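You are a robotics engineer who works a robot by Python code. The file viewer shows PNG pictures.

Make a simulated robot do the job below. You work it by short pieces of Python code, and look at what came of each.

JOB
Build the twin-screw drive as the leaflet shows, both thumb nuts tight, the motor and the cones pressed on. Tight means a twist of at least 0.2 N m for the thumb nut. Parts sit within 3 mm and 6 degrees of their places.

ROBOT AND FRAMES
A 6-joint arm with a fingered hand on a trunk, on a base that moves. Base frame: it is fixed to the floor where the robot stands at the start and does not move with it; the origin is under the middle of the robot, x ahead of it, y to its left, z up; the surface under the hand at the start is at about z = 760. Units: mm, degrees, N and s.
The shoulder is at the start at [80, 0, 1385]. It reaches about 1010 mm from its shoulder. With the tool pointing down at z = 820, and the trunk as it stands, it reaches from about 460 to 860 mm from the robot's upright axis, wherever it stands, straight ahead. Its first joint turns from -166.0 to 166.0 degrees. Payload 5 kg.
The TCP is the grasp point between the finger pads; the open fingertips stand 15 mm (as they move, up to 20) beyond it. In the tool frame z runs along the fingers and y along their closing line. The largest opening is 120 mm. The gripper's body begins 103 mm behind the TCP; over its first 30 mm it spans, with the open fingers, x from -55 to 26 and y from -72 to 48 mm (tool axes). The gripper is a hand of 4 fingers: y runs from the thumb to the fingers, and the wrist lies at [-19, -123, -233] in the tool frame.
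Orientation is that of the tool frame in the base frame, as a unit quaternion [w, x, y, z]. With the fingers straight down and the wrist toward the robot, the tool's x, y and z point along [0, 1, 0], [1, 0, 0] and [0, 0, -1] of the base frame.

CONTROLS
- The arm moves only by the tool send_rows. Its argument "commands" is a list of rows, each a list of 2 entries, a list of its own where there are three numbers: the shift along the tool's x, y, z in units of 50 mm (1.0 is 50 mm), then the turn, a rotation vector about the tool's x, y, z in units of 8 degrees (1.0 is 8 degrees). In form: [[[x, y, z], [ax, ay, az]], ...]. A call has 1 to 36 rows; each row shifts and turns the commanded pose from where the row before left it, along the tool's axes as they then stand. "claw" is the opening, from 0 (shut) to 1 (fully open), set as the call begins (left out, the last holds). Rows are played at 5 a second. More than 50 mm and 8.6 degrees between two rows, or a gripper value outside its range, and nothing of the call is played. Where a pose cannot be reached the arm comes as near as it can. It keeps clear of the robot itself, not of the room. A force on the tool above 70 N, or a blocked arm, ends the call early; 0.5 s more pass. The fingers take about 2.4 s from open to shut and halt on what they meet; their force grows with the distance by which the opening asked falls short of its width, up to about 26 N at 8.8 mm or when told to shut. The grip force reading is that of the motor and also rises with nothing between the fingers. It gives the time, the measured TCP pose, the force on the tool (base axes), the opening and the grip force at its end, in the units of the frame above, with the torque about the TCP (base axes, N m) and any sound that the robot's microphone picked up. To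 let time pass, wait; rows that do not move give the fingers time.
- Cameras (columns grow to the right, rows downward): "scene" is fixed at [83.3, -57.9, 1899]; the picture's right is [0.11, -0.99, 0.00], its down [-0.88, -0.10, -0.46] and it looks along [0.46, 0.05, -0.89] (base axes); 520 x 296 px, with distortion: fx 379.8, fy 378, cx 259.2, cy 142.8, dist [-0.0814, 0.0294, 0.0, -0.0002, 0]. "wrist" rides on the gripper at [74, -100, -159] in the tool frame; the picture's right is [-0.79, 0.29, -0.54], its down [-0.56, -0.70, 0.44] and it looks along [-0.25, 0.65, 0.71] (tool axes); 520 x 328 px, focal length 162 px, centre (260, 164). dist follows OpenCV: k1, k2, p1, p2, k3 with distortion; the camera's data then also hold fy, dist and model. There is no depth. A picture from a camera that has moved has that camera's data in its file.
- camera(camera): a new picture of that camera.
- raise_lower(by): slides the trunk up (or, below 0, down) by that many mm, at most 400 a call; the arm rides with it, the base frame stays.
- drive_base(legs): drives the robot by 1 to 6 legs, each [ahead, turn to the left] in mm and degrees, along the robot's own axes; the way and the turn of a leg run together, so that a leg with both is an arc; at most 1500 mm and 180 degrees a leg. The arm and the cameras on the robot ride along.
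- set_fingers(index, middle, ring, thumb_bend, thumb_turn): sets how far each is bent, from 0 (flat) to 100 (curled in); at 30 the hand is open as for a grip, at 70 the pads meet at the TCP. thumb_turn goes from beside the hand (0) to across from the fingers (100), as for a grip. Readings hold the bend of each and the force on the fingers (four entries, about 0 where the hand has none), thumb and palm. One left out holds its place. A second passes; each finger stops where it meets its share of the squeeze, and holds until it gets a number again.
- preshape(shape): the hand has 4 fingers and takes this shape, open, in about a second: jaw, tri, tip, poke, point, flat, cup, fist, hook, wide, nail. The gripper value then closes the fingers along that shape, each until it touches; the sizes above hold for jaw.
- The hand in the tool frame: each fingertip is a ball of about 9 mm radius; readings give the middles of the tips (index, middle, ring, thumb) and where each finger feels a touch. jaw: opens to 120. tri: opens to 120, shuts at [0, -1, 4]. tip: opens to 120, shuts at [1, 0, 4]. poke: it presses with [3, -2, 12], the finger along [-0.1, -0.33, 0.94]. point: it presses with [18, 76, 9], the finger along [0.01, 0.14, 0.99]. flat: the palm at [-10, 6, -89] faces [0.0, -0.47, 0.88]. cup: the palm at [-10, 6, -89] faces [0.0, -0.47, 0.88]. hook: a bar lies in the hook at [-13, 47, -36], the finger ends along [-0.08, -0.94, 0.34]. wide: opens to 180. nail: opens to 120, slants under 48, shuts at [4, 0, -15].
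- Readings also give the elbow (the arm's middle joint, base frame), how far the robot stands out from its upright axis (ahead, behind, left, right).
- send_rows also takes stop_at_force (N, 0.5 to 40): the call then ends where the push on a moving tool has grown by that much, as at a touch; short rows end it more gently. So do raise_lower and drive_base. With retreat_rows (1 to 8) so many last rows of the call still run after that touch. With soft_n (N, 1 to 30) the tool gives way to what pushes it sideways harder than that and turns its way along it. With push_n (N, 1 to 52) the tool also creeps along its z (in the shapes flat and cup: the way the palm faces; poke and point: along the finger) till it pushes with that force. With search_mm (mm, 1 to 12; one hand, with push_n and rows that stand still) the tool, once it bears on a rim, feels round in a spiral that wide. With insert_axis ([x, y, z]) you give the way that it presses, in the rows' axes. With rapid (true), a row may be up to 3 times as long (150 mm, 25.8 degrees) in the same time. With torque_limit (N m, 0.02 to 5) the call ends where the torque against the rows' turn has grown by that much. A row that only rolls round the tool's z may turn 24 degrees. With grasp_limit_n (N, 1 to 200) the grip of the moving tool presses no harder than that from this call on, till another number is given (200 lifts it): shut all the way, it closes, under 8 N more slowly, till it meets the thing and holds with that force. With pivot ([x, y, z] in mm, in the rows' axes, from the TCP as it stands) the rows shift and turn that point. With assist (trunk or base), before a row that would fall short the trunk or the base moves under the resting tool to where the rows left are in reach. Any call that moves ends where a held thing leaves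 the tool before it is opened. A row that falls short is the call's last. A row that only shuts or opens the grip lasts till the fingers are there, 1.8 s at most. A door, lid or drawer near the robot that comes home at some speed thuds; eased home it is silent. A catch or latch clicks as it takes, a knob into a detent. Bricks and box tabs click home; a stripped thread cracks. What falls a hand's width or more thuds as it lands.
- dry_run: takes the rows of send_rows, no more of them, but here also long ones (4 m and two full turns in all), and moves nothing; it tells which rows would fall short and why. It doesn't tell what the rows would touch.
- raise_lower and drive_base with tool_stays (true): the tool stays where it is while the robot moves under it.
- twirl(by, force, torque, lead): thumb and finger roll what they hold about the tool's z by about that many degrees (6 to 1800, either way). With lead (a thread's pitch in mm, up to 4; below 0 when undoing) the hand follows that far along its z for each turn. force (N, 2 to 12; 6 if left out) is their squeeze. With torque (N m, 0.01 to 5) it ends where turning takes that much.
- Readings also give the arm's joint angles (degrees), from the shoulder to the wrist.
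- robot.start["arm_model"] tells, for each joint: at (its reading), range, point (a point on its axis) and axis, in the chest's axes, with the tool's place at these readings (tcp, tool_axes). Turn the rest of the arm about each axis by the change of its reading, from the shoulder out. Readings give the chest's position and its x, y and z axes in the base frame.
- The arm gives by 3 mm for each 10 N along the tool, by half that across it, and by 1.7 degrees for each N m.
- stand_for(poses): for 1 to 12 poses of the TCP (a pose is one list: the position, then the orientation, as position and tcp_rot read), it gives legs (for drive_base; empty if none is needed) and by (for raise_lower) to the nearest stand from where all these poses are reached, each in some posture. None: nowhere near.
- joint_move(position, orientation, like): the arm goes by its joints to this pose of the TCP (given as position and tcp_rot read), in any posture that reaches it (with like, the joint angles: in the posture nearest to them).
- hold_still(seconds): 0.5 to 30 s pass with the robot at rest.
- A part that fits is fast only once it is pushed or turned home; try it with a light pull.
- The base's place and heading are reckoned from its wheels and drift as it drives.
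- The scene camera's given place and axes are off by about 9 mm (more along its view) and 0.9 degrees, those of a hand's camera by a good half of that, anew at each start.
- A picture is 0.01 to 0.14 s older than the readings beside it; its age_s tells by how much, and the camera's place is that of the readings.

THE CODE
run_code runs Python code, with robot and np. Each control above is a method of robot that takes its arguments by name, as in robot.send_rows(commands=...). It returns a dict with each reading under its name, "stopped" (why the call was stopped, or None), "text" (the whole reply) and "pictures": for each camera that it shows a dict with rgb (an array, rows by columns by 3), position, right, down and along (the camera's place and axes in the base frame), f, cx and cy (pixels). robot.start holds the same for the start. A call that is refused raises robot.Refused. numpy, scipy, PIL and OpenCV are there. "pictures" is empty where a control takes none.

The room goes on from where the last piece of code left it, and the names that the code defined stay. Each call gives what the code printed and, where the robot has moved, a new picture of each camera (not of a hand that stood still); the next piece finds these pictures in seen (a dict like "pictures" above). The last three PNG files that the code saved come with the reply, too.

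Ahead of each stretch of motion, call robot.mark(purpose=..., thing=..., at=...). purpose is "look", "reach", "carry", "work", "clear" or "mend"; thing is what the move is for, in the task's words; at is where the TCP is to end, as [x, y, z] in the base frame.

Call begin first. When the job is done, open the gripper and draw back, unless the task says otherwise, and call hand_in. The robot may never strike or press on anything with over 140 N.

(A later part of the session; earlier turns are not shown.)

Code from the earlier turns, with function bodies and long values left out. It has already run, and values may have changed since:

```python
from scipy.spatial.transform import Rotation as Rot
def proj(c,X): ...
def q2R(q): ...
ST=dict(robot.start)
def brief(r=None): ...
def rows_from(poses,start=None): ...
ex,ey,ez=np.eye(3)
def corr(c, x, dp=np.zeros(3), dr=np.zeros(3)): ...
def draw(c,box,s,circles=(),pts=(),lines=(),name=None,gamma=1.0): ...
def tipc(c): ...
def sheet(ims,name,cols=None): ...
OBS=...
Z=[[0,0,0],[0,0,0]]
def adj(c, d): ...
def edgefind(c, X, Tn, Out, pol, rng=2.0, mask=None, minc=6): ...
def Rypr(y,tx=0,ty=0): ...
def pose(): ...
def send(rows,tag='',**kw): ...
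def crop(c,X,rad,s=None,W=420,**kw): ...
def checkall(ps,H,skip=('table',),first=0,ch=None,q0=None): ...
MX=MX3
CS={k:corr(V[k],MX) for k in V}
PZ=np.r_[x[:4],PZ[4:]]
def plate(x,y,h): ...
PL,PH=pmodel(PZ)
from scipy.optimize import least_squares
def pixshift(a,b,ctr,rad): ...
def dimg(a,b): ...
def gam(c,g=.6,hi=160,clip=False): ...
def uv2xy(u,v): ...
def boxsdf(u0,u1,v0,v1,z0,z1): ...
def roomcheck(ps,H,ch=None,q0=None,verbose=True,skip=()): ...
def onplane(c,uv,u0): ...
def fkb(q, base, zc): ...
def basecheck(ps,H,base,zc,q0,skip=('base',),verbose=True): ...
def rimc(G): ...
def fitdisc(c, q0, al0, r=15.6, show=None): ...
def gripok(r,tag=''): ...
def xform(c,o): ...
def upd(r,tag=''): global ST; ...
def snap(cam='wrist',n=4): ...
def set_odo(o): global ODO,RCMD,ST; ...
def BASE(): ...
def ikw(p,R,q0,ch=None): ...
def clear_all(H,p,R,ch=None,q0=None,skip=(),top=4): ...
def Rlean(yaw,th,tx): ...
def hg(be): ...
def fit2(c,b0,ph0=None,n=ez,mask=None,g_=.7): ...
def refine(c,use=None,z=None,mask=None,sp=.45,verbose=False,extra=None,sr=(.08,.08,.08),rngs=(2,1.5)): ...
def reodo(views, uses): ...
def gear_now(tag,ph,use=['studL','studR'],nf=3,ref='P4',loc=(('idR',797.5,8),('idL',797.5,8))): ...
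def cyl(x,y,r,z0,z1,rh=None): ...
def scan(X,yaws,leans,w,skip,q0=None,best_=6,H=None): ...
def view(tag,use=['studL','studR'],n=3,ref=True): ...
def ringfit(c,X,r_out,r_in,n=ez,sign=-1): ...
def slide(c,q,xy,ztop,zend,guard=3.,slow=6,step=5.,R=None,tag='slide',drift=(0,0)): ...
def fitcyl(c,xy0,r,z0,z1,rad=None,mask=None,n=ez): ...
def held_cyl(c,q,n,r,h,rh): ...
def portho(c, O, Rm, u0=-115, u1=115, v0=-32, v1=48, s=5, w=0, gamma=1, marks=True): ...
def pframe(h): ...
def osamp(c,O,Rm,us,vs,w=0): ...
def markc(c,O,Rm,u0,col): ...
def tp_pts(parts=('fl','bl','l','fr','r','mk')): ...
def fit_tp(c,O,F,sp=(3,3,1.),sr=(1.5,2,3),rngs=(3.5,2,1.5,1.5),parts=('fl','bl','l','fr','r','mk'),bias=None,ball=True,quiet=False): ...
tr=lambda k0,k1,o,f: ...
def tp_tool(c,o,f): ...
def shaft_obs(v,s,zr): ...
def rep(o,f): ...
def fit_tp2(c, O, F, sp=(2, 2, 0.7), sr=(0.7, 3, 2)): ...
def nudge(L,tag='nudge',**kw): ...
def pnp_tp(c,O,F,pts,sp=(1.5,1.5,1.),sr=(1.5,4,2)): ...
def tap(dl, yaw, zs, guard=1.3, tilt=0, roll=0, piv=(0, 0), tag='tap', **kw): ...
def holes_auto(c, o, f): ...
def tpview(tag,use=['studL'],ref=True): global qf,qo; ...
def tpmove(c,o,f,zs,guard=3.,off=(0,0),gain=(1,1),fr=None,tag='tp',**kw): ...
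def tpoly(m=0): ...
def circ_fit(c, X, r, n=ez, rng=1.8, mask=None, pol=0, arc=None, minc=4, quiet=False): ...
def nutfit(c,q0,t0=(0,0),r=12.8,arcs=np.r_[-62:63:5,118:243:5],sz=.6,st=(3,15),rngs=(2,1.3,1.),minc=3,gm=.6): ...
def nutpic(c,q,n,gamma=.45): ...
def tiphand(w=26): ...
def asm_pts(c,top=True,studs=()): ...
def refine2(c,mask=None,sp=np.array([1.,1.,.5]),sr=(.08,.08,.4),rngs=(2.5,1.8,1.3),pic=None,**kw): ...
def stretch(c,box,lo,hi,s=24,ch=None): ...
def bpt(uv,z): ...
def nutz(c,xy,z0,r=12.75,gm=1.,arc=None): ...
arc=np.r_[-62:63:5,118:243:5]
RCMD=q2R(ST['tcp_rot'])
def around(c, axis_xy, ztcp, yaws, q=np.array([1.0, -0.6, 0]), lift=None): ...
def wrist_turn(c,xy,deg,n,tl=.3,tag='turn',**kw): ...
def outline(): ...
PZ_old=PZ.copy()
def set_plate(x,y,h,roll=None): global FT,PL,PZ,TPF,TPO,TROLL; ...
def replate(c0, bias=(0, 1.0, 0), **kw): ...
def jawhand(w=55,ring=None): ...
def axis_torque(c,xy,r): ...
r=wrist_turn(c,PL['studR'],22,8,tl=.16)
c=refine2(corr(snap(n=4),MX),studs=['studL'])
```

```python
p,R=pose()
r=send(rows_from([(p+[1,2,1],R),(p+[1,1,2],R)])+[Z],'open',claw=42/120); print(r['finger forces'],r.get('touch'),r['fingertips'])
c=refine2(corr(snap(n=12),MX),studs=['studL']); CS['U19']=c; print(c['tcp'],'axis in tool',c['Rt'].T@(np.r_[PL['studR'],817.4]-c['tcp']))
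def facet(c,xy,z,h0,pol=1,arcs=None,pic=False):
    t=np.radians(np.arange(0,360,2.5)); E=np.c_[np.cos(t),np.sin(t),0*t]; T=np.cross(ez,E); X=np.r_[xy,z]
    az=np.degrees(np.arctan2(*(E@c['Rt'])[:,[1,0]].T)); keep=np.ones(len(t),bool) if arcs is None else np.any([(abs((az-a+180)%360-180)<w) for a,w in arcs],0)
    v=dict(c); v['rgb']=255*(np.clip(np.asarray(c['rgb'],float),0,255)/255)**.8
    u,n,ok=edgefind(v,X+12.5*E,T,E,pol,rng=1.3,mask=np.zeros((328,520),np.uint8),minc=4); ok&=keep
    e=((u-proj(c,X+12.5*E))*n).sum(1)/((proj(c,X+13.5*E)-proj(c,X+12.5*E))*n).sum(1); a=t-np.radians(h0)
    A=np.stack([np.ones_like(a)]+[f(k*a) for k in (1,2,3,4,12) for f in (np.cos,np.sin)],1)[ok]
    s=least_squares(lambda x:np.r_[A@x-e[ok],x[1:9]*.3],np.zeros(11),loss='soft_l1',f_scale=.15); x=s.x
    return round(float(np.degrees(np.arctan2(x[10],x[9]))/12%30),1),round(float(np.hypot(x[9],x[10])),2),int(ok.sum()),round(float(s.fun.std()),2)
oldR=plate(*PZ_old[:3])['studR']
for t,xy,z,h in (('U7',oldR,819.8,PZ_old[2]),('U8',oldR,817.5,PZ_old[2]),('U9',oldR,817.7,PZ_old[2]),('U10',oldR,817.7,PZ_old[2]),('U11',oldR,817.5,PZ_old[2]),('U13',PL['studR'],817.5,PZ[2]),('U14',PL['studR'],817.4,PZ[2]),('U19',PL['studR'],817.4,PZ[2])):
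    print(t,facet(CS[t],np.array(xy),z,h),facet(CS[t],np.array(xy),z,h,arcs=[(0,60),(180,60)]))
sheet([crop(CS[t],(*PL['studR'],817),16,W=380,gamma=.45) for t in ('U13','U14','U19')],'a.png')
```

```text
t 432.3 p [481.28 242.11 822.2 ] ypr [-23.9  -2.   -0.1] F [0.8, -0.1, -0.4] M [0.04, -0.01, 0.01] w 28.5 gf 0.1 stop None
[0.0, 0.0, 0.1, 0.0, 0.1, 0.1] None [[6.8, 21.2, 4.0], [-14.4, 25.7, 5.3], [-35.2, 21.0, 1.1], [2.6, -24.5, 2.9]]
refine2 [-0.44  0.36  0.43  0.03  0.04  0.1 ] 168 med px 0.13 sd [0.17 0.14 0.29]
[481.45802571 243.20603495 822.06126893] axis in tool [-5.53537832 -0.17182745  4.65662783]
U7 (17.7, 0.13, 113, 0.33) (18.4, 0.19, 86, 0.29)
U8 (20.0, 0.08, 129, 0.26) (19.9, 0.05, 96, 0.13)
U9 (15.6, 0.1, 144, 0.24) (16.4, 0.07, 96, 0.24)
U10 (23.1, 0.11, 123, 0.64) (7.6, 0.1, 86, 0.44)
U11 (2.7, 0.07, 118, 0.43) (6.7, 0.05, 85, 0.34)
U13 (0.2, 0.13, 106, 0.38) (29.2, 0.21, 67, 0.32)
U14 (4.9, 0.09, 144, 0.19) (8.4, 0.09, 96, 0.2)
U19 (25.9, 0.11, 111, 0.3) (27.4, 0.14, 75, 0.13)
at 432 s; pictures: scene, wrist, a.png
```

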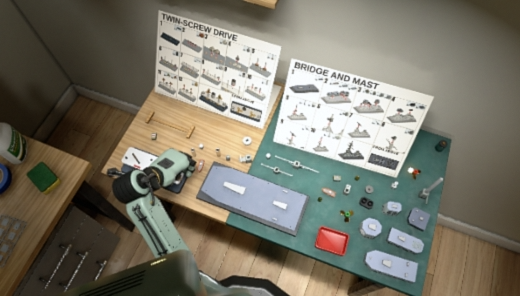

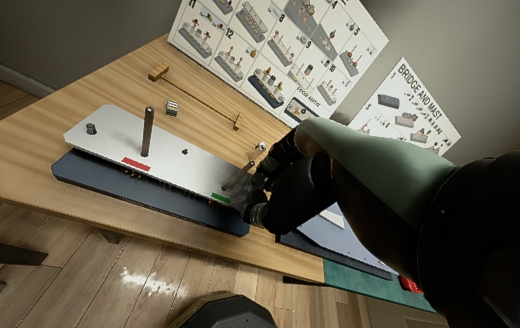

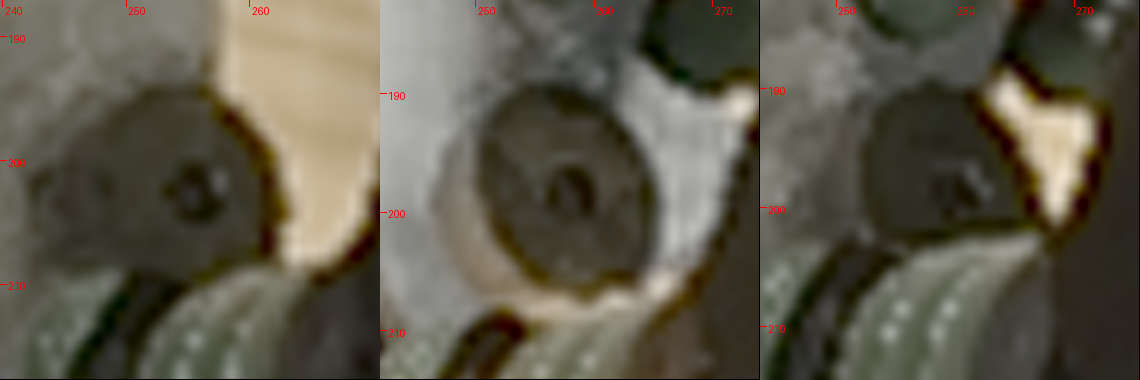

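```python
robot.mark(purpose='mend',thing='thumb nut',at=[479,238,820])
pm,Rm=pose(); off=np.array([0,-1.,0]); ps=[]; QT=np.array([1.,-.6,4.2])
for y,z,tx in ((-21,825,-2),(-14,829,-3),(-6,832,-4),(2,834,-5),(9,834,-5)):
    R=Rypr(y,tx); ps.append((np.r_[PL['studR'],z-4.2]-R@QT+off,R))
ps[0]=((ps[0][0]+pm+[0,0,3])/2,ps[0][1])
checkall(ps,jawhand(42),skip=('tp',))
r=send(rows_from(ps),'up',claw=44/120)
r=upd(robot.preshape(shape='tip'),'tip'); brief(r)
pm,R=pose(); tgt=np.r_[PL['studR'],816.]-R@QT+off
r=send(rows_from([(pm+(tgt-pm)*a,R) for a in (.1,.3,.5,.7,.85,1,1,1)]),'down',claw=38/120); print(r['finger forces'],r.get('touch'),r['fingertips'])
c=refine2(corr(snap(n=4),MX),studs=['studL']); CS['U20']=c; print(c['tcp'],'axis in tool',c['Rt'].T@(np.r_[PL['studR'],817.4]-c['tcp']))
print([(c['tcp']+c['Rt']@t).round(1) for t in c['tips'][[0,3]]],facet(c,PL['studR'],817.4,PZ[2]))
crop(c,(*PL['studR'],818),32,W=700,gamma=.5,circles=[((*PL['studR'],817.4),12.8)]+tipc(c),name='a.png')
```

```text
ik 0.0 j6 98 n 5 studR:8 studR:9 studR:10 studR:11 studR:11
t 433.9 p [480.79 234.81 834.7 ] ypr [ 9.2 -5.2  0.1] F [0.3, -0.3, 0.3] M [0.04, -0.02, 0.01] w 44.5 gf 0.1 stop None
t 434.8 p [480.49 234.7  834.5 ] ypr [ 9.  -5.1 -0.1] F [0.3, -0.2, 0.8] M [0.03, 0.04, 0.0] w 108.1 gf 0.1 stop None
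t 436.9 p [478.38 235.17 820.3 ] ypr [ 9.  -5.1 -0.1] F [-0.5, 0.7, 1.3] M [0.0, -0.03, 0.0] w 37.8 gf 0.1 stop None
[0.0, 0.0, 0.1, 0.0, 0.0, 0.0] None [[0.8, 28.7, 5.1], [-11.7, -3.8, -56.0], [-33.3, -7.5, -65.2], [0.9, -29.2, 3.4]]
refine2 [-0.05  1.63  0.54  0.04 -0.01  0.1 ] 163 med px 0.06 sd [0.22 0.2  0.28]
[478.8527483  237.52739133 820.46891316] axis in tool [0.55488535 0.17987441 3.09704756]
[array([507.4, 242.9, 818. ]), array([450.3, 233.8, 814.5])] (29.2, 0.08, 130, 0.31)
at 437 s; pictures: scene, wrist, a.png
```

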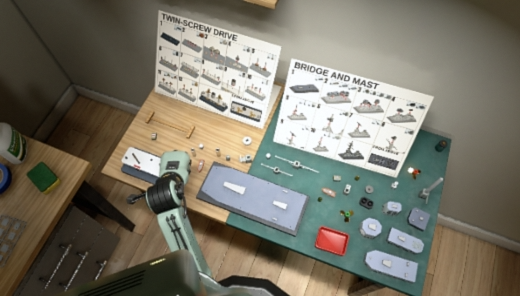

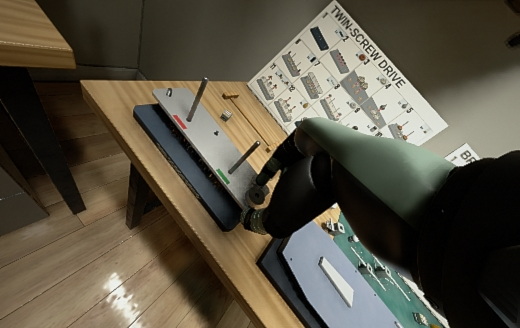

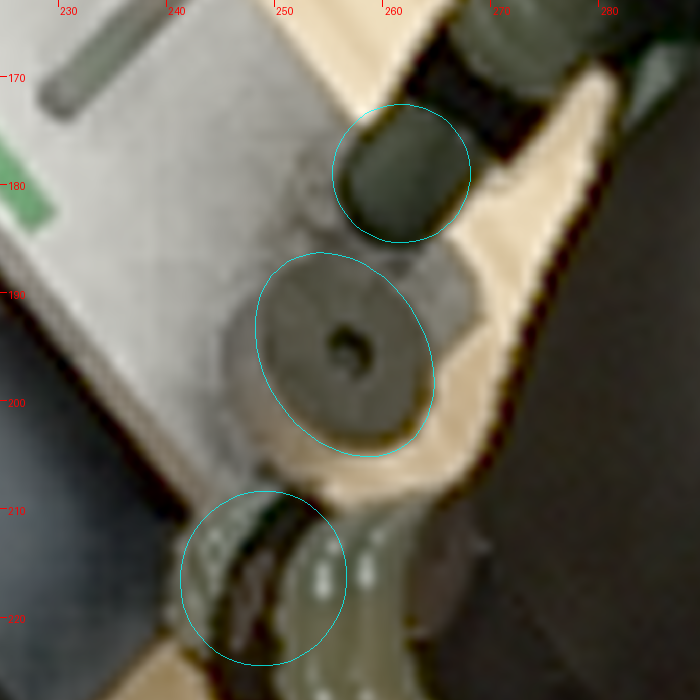

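```python
robot.mark(purpose='work',thing='thumb nut',at=[479,236,818])
p,R=pose(); d=R@[-.4,.7,0]*[1,1,0]+[0,0,-2.2]
r=send(rows_from([(p+d,R)])+[Z]*5,'grip',claw=6/120,grasp_limit_n=26); print(r['finger forces'],r.get('touch'),r['fingertips'],r.get('mean force'))
c=refine2(corr(snap(n=4),MX),studs=['studL']); CS['U21']=c; print(c['tcp'],'axis in tool',c['Rt'].T@(np.r_[PL['studR'],817.4]-c['tcp']))
print([(c['tcp']+c['Rt']@t).round(1) for t in c['tips'][[0,3]]])
crop(c,(*PL['studR'],818),32,W=700,gamma=.5,circles=[((*PL['studR'],817.4),12.8)]+tipc(c),name='a.png')
```

```text
t 438.6 p [477.3  241.16 816.7 ] ypr [ 9.3 -5.   0. ] F [-7.8, 10.3, 0.9] M [-0.01, 0.02, -0.03] w 11.2 gf 24.5 stop None
[0.1, 0.0, 0.1, 0.0, 0.0, 0.0] None [[6.5, -0.1, -0.7], [-11.5, -3.3, -62.8], [-32.8, -6.4, -73.4], [-1.8, -3.7, -2.4]] [-2.54, 4.14, 2.8]
refine2 [-1.67  1.21 -0.24  0.03 -0.01 -0.89] 96 med px 0.28 sd [0.39 0.46 0.41]
[474.54017153 241.2313062  816.59108648] axis in tool [-3.73704221  4.22460829 -0.45026779]
[array([473.4, 247.6, 817.3]), array([471. , 238.9, 818.7])]
at 439 s; pictures: scene, wrist, a.png
```

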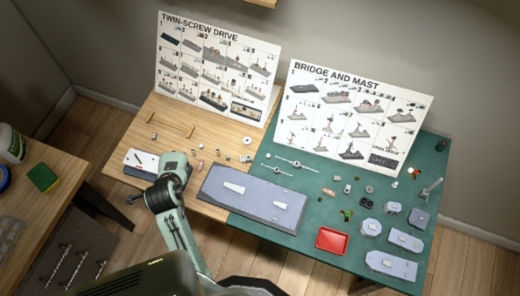

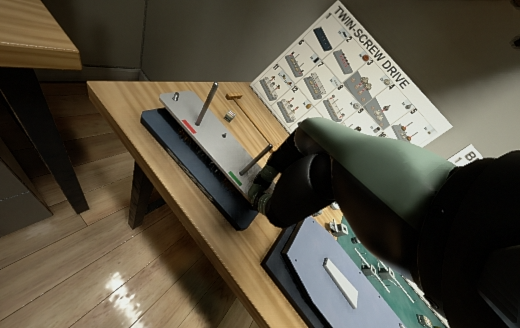

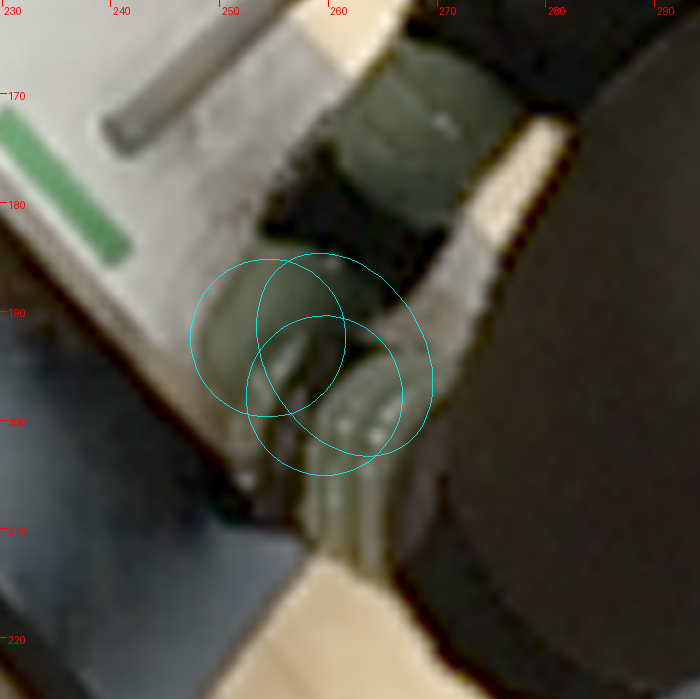

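```python
robot.mark(purpose='mend',thing='thumb nut',at=[478,238,834])
R=RCMD.copy(); p=np.array(ST['position'])
r=send(rows_from([(p+[-2,4,4],R),(p+[-2,5,9],R),(p+[-1,3,14],R),(p+[0,2,16],R)]),'relieve',claw=44/120,grasp_limit_n=12); print(r['finger forces'],r.get('touch'),r['fingertips'])
c0=corr(snap(n=6),MX); CS['U22']=c0
draw(c0,(120,60,320,260),5.5,gamma=.6,lines=outline(),circles=[((*PL[k],z),3) for k,z in (('studL',815),('studR',817),('shL',874),('shR',874))]+[((*PL['studR'],817),13)],name='a.png')
```

```text
t 439.9 p [478.66 236.68 834.4 ] ypr [ 9.  -4.9 -0.1] F [0.3, 0.5, 0.3] M [0.02, 0.02, 0.01] w 45.6 gf 0.0 stop None
[0.1, 0.1, 0.1, 0.0, 0.0, 0.1] None [[0.0, 32.8, 5.0], [-10.6, -4.9, -56.2], [-32.4, -7.8, -65.0], [0.3, -33.3, 3.1]]
at 440 s; pictures: scene, wrist, a.png
```

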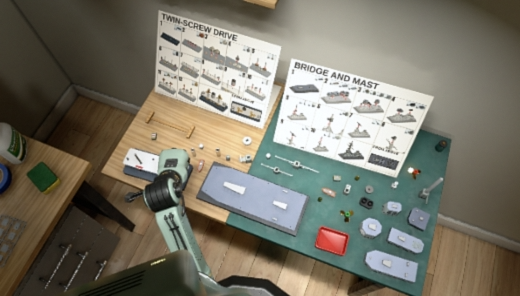

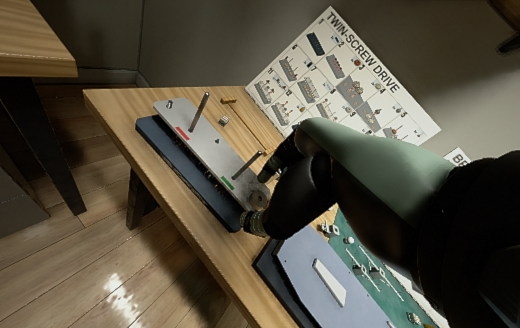

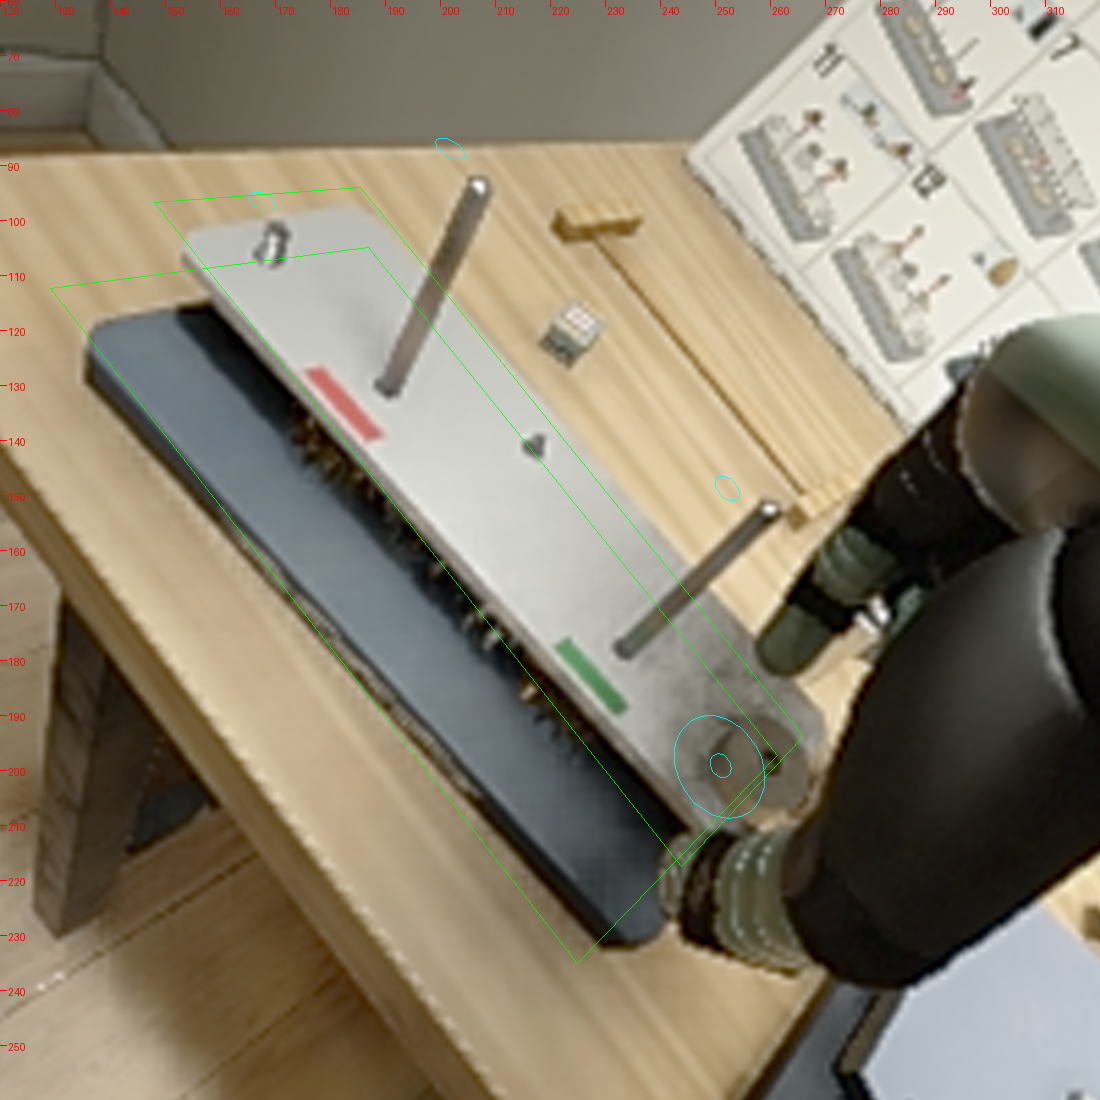

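```python
def plate_from(c0,pts,**kw):
    cb=adj(c0,np.r_[0,1.,0,0,0,0])
    s=least_squares(lambda z:np.concatenate([proj(cb,np.r_[plate(*z)[k],h])-u for (k,h),u in pts.items()]),PZ[:3]); print(s.x,s.fun.round(1))
    set_plate(*s.x); replate(c0,**kw)
plate_from(c0,{('studL',815):(170.3,101.8),('shL',805):(190.3,130.5),('pin',811):(217.7,139.8),('shR',805):(233.3,178.2),('studR',817.4):(259.3,198.3)},studs=['studL'])
c=refine2(c0,studs=['studL'],pic='a.png'); CS['U22']=c
print(PZ[:3]-PZ_old[:3],PL['studR'],facet(c,PL['studR'],817.4,PZ[2]))
print([ (k,v) for k,v in CS['U21'].items() if k in('tips',)], ST['bend'])
print(OBS['slab'],OBS['boat2'],OBS['plate'])
```

```text
[505.31108263 318.95151096  79.54119401] [-0.4 -0.6 -0.1  0.   0.5 -0.6  0.   0.1  0.3  0.6]
refine2 [-1.05  0.46  0.76  0.04 -0.01 -0.08] 159 med px 0.09 sd [0.28 0.29 0.36]
plate [506.25 318.53  79.62]
refine2 [-0.03  0.91  0.8   0.05 -0.01  0.01] 160 med px 0.08 sd [0.26 0.26 0.34]
[  0.20047552 -15.09200779   2.4160944 ] [489.67527373 228.03580105] (3.1, 0.07, 108, 0.33)
[('tips', array([[  6.5,  -0.1,  -0.7],
       [-11.5,  -3.3, -62.8],
       [-32.8,  -6.4, -73.4],
       [ -1.8,  -3.7,  -2.4]]))] [54.0, 93.0, 95.0, 55.0, 100.0]
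([array([ 474., -176.]), array([ 350., -142.]), array([431., 176.]), array([560., 143.])], 777) ([array([528., 184.]), array([568., 170.]), array([570., 188.])], 772) ([array([578.78446799, 414.02740581]), array([488.07227358, 430.64283841]), array([449.51512082, 220.13950567]), array([540.22731523, 203.52407307])], 775.3)
at 440 s; pictures: a.png
```

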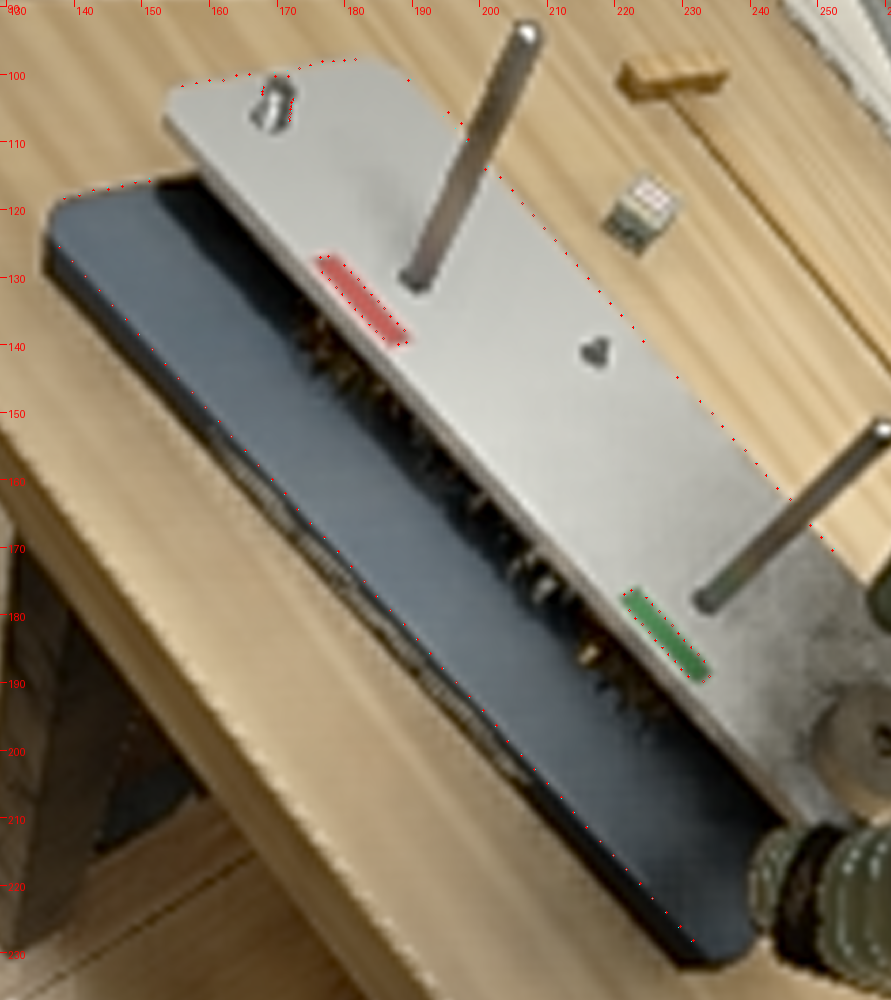

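```python
pm,Rm=pose(); off=np.array([0,-1.,0]); ps=[]
R1=Rypr(-3,-3.5); tgt=np.r_[PL['studR'],817.]-R1@QT+off; rv=Rot.from_matrix(Rm.T@R1).as_rotvec()
for a,b in ((.25,.03),(.6,.1),(.9,.25),(1,.5),(1,.75),(1,.92),(1,1)):
    ps.append((pm+(tgt-pm)*[a,a,b],Rm@Rot.from_rotvec(rv*a).as_matrix()))
checkall(ps,tiphand(38),skip=())
r=send(rows_from(ps),'down',claw=34/120); print(r['finger forces'],r.get('touch'),r['fingertips'])
c=refine2(corr(snap(n=4),MX),studs=['studL']); CS['U23']=c; print(c['tcp'],'axis in tool',c['Rt'].T@(np.r_[PL['studR'],817.4]-c['tcp']))
print([(c['tcp']+c['Rt']@t).round(1) for t in c['tips'][[0,3]]],facet(c,PL['studR'],817.4,PZ[2])); nutz(c,np.array(PL['studR']),817.4,arc=arc)
crop(c,(*PL['studR'],818),32,W=700,gamma=.5,circles=[((*PL['studR'],817.4),12.8)]+tipc(c),name='a.png')
```

```text
ik 0.0 j6 88 n 7 studR:6 studR:6 studR:6 studR:5 studR:4 studR:3 tp:3
t 441.6 p [490.9  226.75 821.4 ] ypr [-2.7 -3.7 -0.4] F [1.1, -0.4, 0.4] M [0.01, -0.03, -0.02] w 34.8 gf 0.1 stop None
[0.1, 0.0, 0.0, 0.1, 0.0, 0.0] None [[0.5, 25.6, 4.1], [-11.6, -4.3, -54.9], [-32.1, -8.1, -66.0], [0.4, -26.7, 2.9]]
refine2 [-0.32  0.85  0.44  0.03  0.02 -0.08] 168 med px 0.09 sd [0.2  0.19 0.3 ]
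[490.28232309 228.15880609 821.96932753] axis in tool [-0.12672155 -0.8949183   4.52195281]
[array([516.1, 227.3, 819.5]), array([463.9, 229.9, 817.3])] (6.7, 0.14, 136, 0.38)
nut [ -0.02  -0.03 818.64  12.87] 47
at 442 s; pictures: scene, wrist, a.png
```

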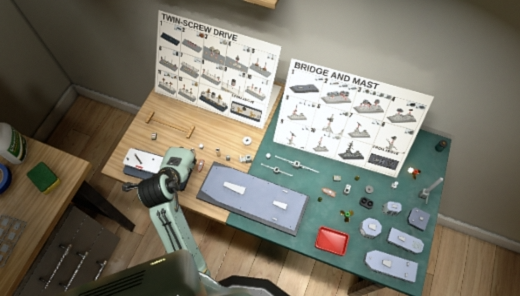

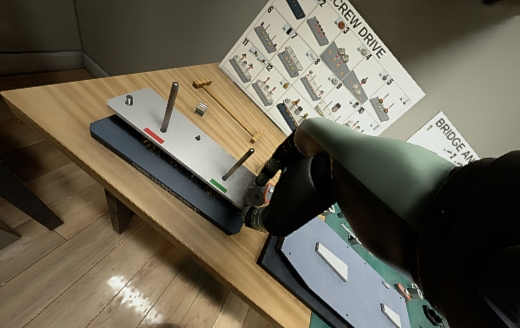

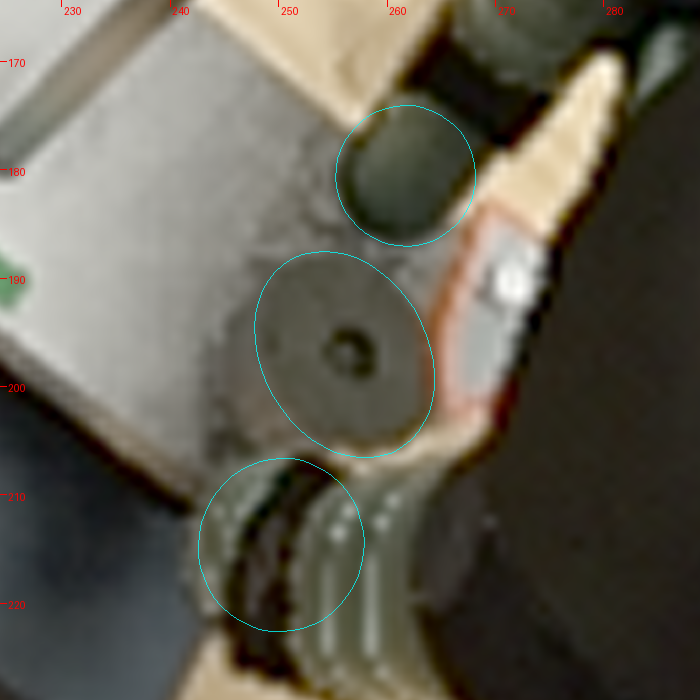

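```python
robot.mark(purpose='work',thing='thumb nut',at=[490,226,819])
p,R=pose(); d=R@[-.9,-.3,0]*[1,1,0]
r=send(rows_from([(p+d+[0,0,-z],R) for z in (.8,1.6,2.3,2.9)]),'touch',stop_at_force=1.5); print(r['finger forces'],r.get('touch'))
r=send([Z]*3,'pinch',claw=16/120,grasp_limit_n=200); print(r['finger forces'],r.get('touch'),r['fingertips'],r.get('mean force'))
c=refine2(corr(snap(n=4),MX),studs=['studL']); CS['U24']=c; print(c['tcp'],'axis in tool',c['Rt'].T@(np.r_[PL['studR'],817.4]-c['tcp']))
print([(c['tcp']+c['Rt']@t).round(1) for t in c['tips'][[0,3]]])
crop(c,(*PL['studR'],818),32,W=700,gamma=.5,circles=[((*PL['studR'],817.4),12.8)]+tipc(c),name='a.png')
```

```text
t 442.6 p [491.43 224.75 818.6 ] ypr [-2.7 -3.8 -0.3] F [-0.1, -1.9, 2.9] M [-0.03, -0.11, -0.04] w 34.9 gf 0.0 stop None
[0.0, 0.1, 0.1, 0.0, 0.0, 0.0] None
t 444.2 p [491.11 225.85 820.4 ] ypr [-2.7 -3.7 -0.2] F [0.0, -0.7, 2.5] M [0.02, 0.06, -0.06] w 22.0 gf 22.4 stop None
[22.9, 0.0, 0.0, 0.0, 23.6, 0.1] [[1.7, 11.0, 4.0], None, None, [0.7, -14.5, 2.6]] [[2.6, 15.6, 3.5], [-11.3, -2.0, -60.2], [-31.8, -7.8, -72.0], [-0.9, -21.4, 2.6]] [-0.25, -0.44, 2.52]
refine2 [-1.36  1.15  0.14  0.02  0.02 -0.02] 171 med px 0.08 sd [0.2  0.19 0.29]
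[490.74306415 227.20742731 819.66536877] axis in tool [ 0.78018771 -1.25049594  2.18774517]
[array([506.6, 229. , 817.2]), array([469.5, 227.3, 815.7])]
at 444 s; pictures: scene, wrist, a.png
```

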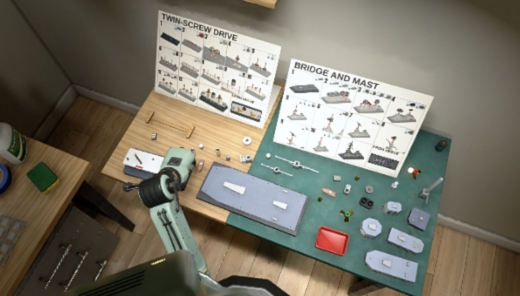

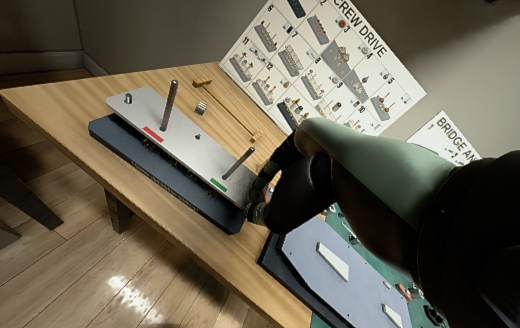

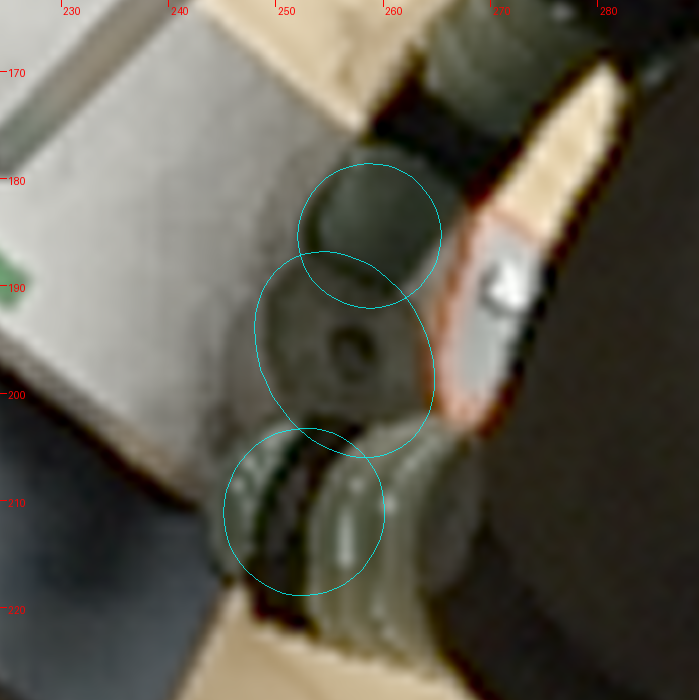

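```python
r=wrist_turn(c,PL['studR'],12,4,tl=.3); print(r['fingertips'])
c=refine2(corr(snap(n=4),MX),studs=['studL']); CS['U25']=c; print(c['tcp'],'axis in tool',c['Rt'].T@(np.r_[PL['studR'],817.4]-c['tcp']),axis_torque(c,PL['studR'],r))
sheet([stretch(CS[t],(238,175,275,212),0,90,15) for t in ('U24','U25')],'a.png')
```

```text
t 445.4 p [490.7  226.84 819.  ] ypr [-14.4  -3.5   0.1] F [1.2, 1.5, 3.6] M [0.0, 0.02, 0.15] w 21.0 gf 14.3 stop None
[16.3, 0.0, 0.0, 0.0, 14.5, 0.1] [[0.8, 11.1, 3.7], None, None, [-1.9, -14.2, 3.1]]
[[4.1, 17.2, 5.4], [-11.1, 0.7, -63.7], [-33.5, -5.4, -77.4], [-2.8, -22.3, 2.7]]
refine2 [0.12 0.21 0.83 0.04 0.02 0.5 ] 176 med px 0.11 sd [0.18 0.16 0.28]
[491.00937026 227.97500114 819.80942244] axis in tool [-0.26967839 -1.4528765   2.32484349] 0.15207410468490898
at 445 s; pictures: scene, wrist, a.png
```

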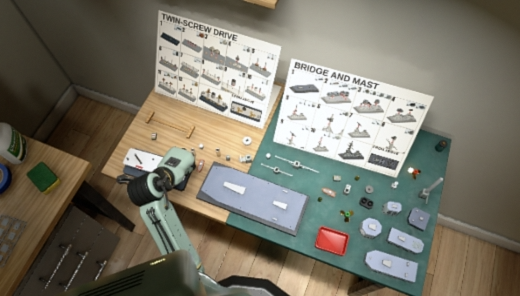

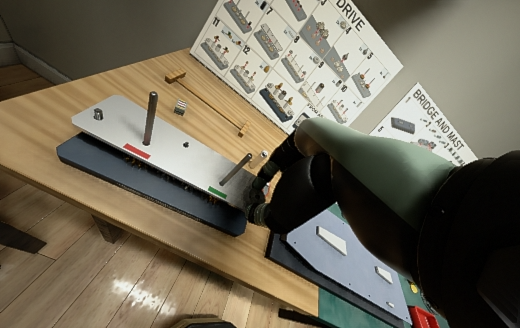

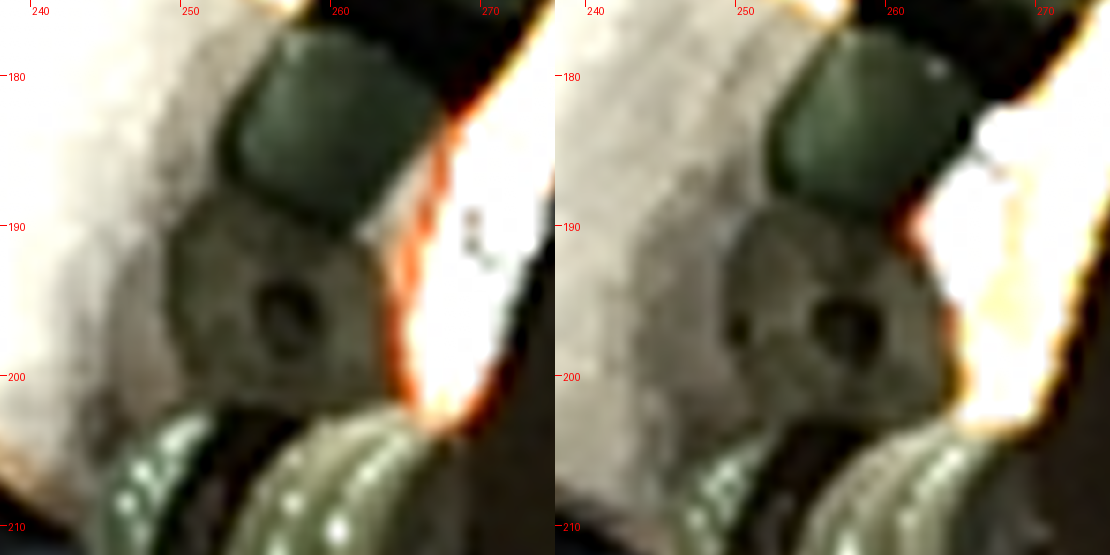

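```python
r=send([Z]*2,'squeeze',claw=12/120); print(r['finger forces'],r.get('touch'),r['fingertips'],r.get('mean force'))
if min(r['finger forces'][0],r['finger forces'][4])>15 and np.hypot(*r['mean force'][:2])<5:
    r=wrist_turn(c,PL['studR'],8,3,tl=.16); print(r['fingertips'])
c=refine2(corr(snap(n=4),MX),studs=['studL']); CS['U26']=c; print(c['tcp'],'axis in tool',c['Rt'].T@(np.r_[PL['studR'],817.4]-c['tcp']),axis_torque(c,PL['studR'],r))
sheet([stretch(CS[t],(238,175,275,212),0,90,15) for t in ('U25','U26')],'a.png')
```

```text
t 446.3 p [489.31 225.82 820.6 ] ypr [-15.1  -3.3   0.1] F [-4.7, -2.1, 5.4] M [0.01, 0.04, -0.08] w 18.0 gf 21.2 stop None
[20.0, 0.0, 0.0, 0.1, 24.1, 0.0] [[9.6, 10.6, 3.7], None, None, [0.3, -13.8, 4.4]] [[10.8, 14.8, 5.7], [-12.5, -0.8, -67.1], [-33.5, -5.4, -77.4], [-0.8, -20.3, 3.2]] [-0.88, 0.92, 3.49]
t 447.1 p [492.02 232.26 819.3 ] ypr [-15.1  -3.3   0.1] F [0.7, 7.6, 0.8] M [0.05, 0.18, 0.1] w 18.0 gf 19.1 stop stopped in row 2: the torque grew by the amount asked; the commanded pose is now the measured one
[17.1, 0.0, 0.0, 0.0, 7.7, 0.0] [[-0.3, 10.7, 3.9], None, None, [2.0, -11.8, 3.3]]
[[1.7, 16.1, 4.7], [-10.1, -2.0, -68.8], [-33.5, -5.4, -77.4], [6.0, -18.1, 4.1]]
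refine2 [-0.47 -1.29  0.74  0.04  0.03 -0.09] 170 med px 0.11 sd [0.18 0.16 0.29]
[491.44407118 231.3225809  820.04366706] axis in tool [-3.64143452 -0.99705346  2.58164534] 0.11114211476175048
at 447 s; pictures: scene, wrist, a.png
```

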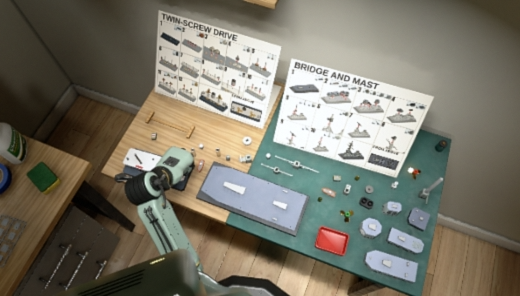

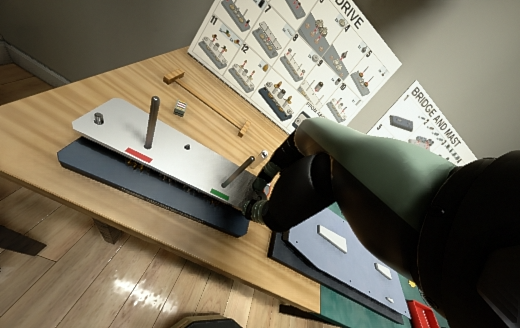

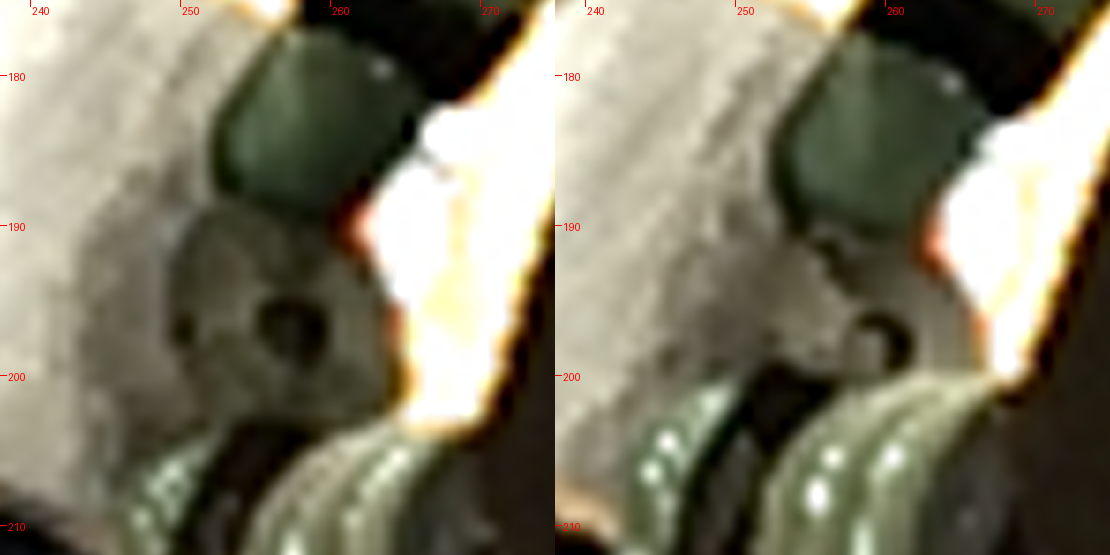

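```python
RCMD=q2R(ST['tcp_rot']); pm,Rm=pose()
r=send(rows_from([(pm+[0,-1,.5],Rm)]),'open',claw=34/120); print(r['finger forces'],r.get('touch'),r['fingertips'])
c0=corr(snap(n=4),MX); c=refine2(c0,studs=['studL']); CS['U27']=c; print(c['tcp'],'axis in tool',c['Rt'].T@(np.r_[PL['studR'],817.4]-c['tcp']),facet(c,PL['studR'],817.4,PZ[2]))
pm,Rm=pose(); off=pm-c['tcp']; ps=[]
for y,z,tx in ((-11,822,-3),(-4,822.5,-2),(3,822,-1),(10,821.3,0),(12,820.8,0)):
    R=Rypr(y,tx); ps.append((np.r_[PL['studR'],z-4.2]-R@np.array([.6,-.8,4.2])+off,R))
r=send(rows_from(ps),'recentre'); print(r['finger forces'],r.get('touch'),r['fingertips'])
c=refine2(corr(snap(n=4),MX),studs=['studL']); CS['U28']=c; print(c['tcp'],'axis in tool',c['Rt'].T@(np.r_[PL['studR'],817.4]-c['tcp']),facet(c,PL['studR'],817.4,PZ[2]))
sheet([crop(CS[t],(*PL['studR'],818),24,W=560,gamma=.5,circles=[((*PL['studR'],817.4),12.8)]) for t in ('U27','U28')],'a.png')
```

```text
t 447.8 p [491.17 229.05 820.4 ] ypr [-15.6  -3.3   0.1] F [2.5, 2.0, -0.3] M [0.03, 0.0, -0.02] w 23.5 gf 0.0 stop None
[2.0, 0.1, 0.0, 0.0, 1.1, 0.0] [[-0.8, 11.9, 3.9], None, None, [2.4, -13.3, 4.3]] [[1.5, 18.7, 3.8], [-10.1, -2.0, -68.8], [-33.5, -5.4, -77.4], [8.3, -20.4, 2.6]]
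refine2 [-0.14  0.42  0.62  0.05  0.02 -0.1 ] 170 med px 0.09 sd [0.18 0.16 0.29]
[490.58601581 229.8492579  820.95263499] axis in tool [-1.99059775 -0.59735246  3.52402113] (28.3, 0.13, 91, 0.43)
t 449.5 p [491.3  226.75 821.2 ] ypr [11.4  0.  -0.2] F [-1.1, 0.4, -0.2] M [0.0, 0.01, 0.01] w 36.9 gf 0.1 stop None
[0.0, 0.1, 0.0, 0.0, 0.1, 0.1] None [[-0.3, 26.3, 3.5], [-11.0, -4.1, -55.9], [-32.5, -7.8, -65.0], [-0.4, -27.2, 2.5]]
refine2 [-0.3  -0.82 -0.2  -0.01  0.02 -0.01] 171 med px 0.08 sd [0.2  0.21 0.29]
[491.29368754 226.28236514 821.12651419] axis in tool [ 2.04114307 -1.23351943  3.72713339] (3.1, 0.11, 133, 0.35)
at 449 s; pictures: scene, wrist, a.png
```

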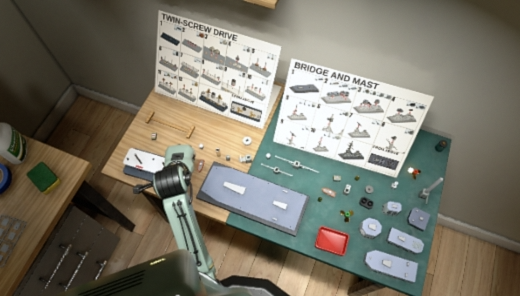

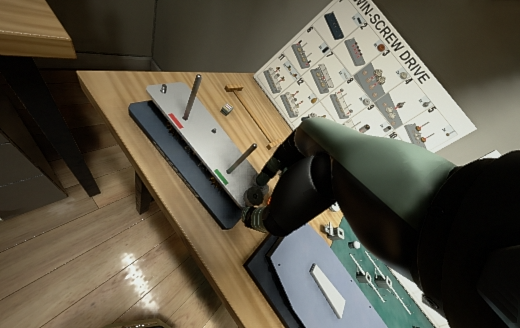

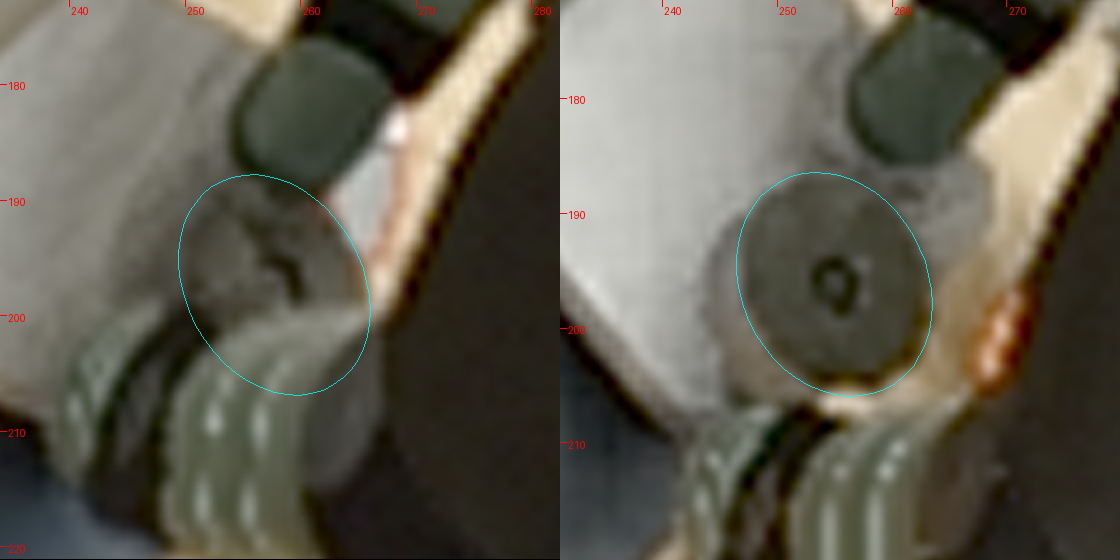

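```python
p,R=pose()
r=send(rows_from([(p+R@[1.1,-.5,0]+[0,0,-.5],R)]*2),'centre',claw=28/120)
c=refine2(corr(snap(n=4),MX),studs=['studL']); CS['U29']=c; print(c['tcp'],'axis in tool',c['Rt'].T@(np.r_[PL['studR'],817.4]-c['tcp']))
r=upd(robot.twirl(by=90,force=12,torque=.24,lead=.3),'twirl'); brief(r); print(r['text'])
c=refine2(corr(snap(n=6),MX),studs=['studL']); CS['U30']=c; print(c['tcp'],'axis in tool',c['Rt'].T@(np.r_[PL['studR'],817.4]-c['tcp']),facet(c,PL['studR'],817.4,PZ[2]))
sheet([crop(CS[t],(*PL['studR'],818),24,W=560,gamma=.5,circles=[((*PL['studR'],817.4),12.8)]) for t in ('U29','U30')],'a.png')
```

```text
t 450.3 p [488.19 227.51 821.2 ] ypr [11.2  0.  -0.2] F [-0.3, 0.2, -0.2] M [-0.02, -0.01, -0.02] w 29.8 gf 0.0 stop None
refine2 [ 0.07 -0.27 -0.09  0.    0.02 -0.12] 170 med px 0.08 sd [0.2  0.21 0.29]
[489.63042031 227.02534041 821.12672221] axis in tool [0.9824926  0.23444436 3.72695716]
t 465.0 p [491.42 224.95 821.8 ] ypr [-20.   -0.4   0.2] F [-0.8, -0.6, 6.9] M [-0.05, -0.19, -0.04] w 26.8 gf 0.0 stop None
time: 465.0
position: [494.0, 219.0, 821.8]
tcp_rot: [0.002, 0.823, 0.568, 0.003]
ft_force: [-0.8, -0.6, 6.9]
mean force: [0.48, 0.05, 4.86]
moment: [-0.05, -0.19, -0.04]
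grip_width: 26.8
finger_force: 0.0
shape: tip
bend: [61.0, 96.0, 100.0, 61.0, 100.0]
finger forces: [0.1, 0.1, 0.0, 0.0, 0.6, 0.0]
fingertips: [[2.7, 21.1, 5.1], [-10.7, -0.9, -62.4], [-33.7, -6.4, -73.0], [-2.9, -25.3, 4.0]]
touch: [-, -, -, [-0.3, -16.8, 4.1]]
joint angles: [-4.8, 3.1, 0.0, 118.8, -30.0, -97.2, 44.6]
elbow: [117.6, 69.4, 905.1]
trunk travel left (down, up): [-590.0, 250.0]
robot x, y, heading: [-6.8, 0.9, 29.5]
stands out: [592.0, 296.0, 338.0, 338.0]
chest position: [-3.4, -3.1, 1309.5]
chest axes: [[0.8699, 0.4933, 0.0006], [-0.4933, 0.8699, 0.0001], [-0.0004, -0.0004, 1.0]]
fingers rolled: 90.0
strokes: 3
refine2 [ 1.16 -0.08  0.37  0.02  0.04  0.45] 173 med px 0.12 sd [0.16 0.16 0.3 ]
[492.55530435 225.13842751 821.92627395] axis in tool [ 1.76175363 -3.69942636  4.51503251] (1.2, 0.07, 132, 0.18)
at 465 s; pictures: scene, wrist, a.png
```

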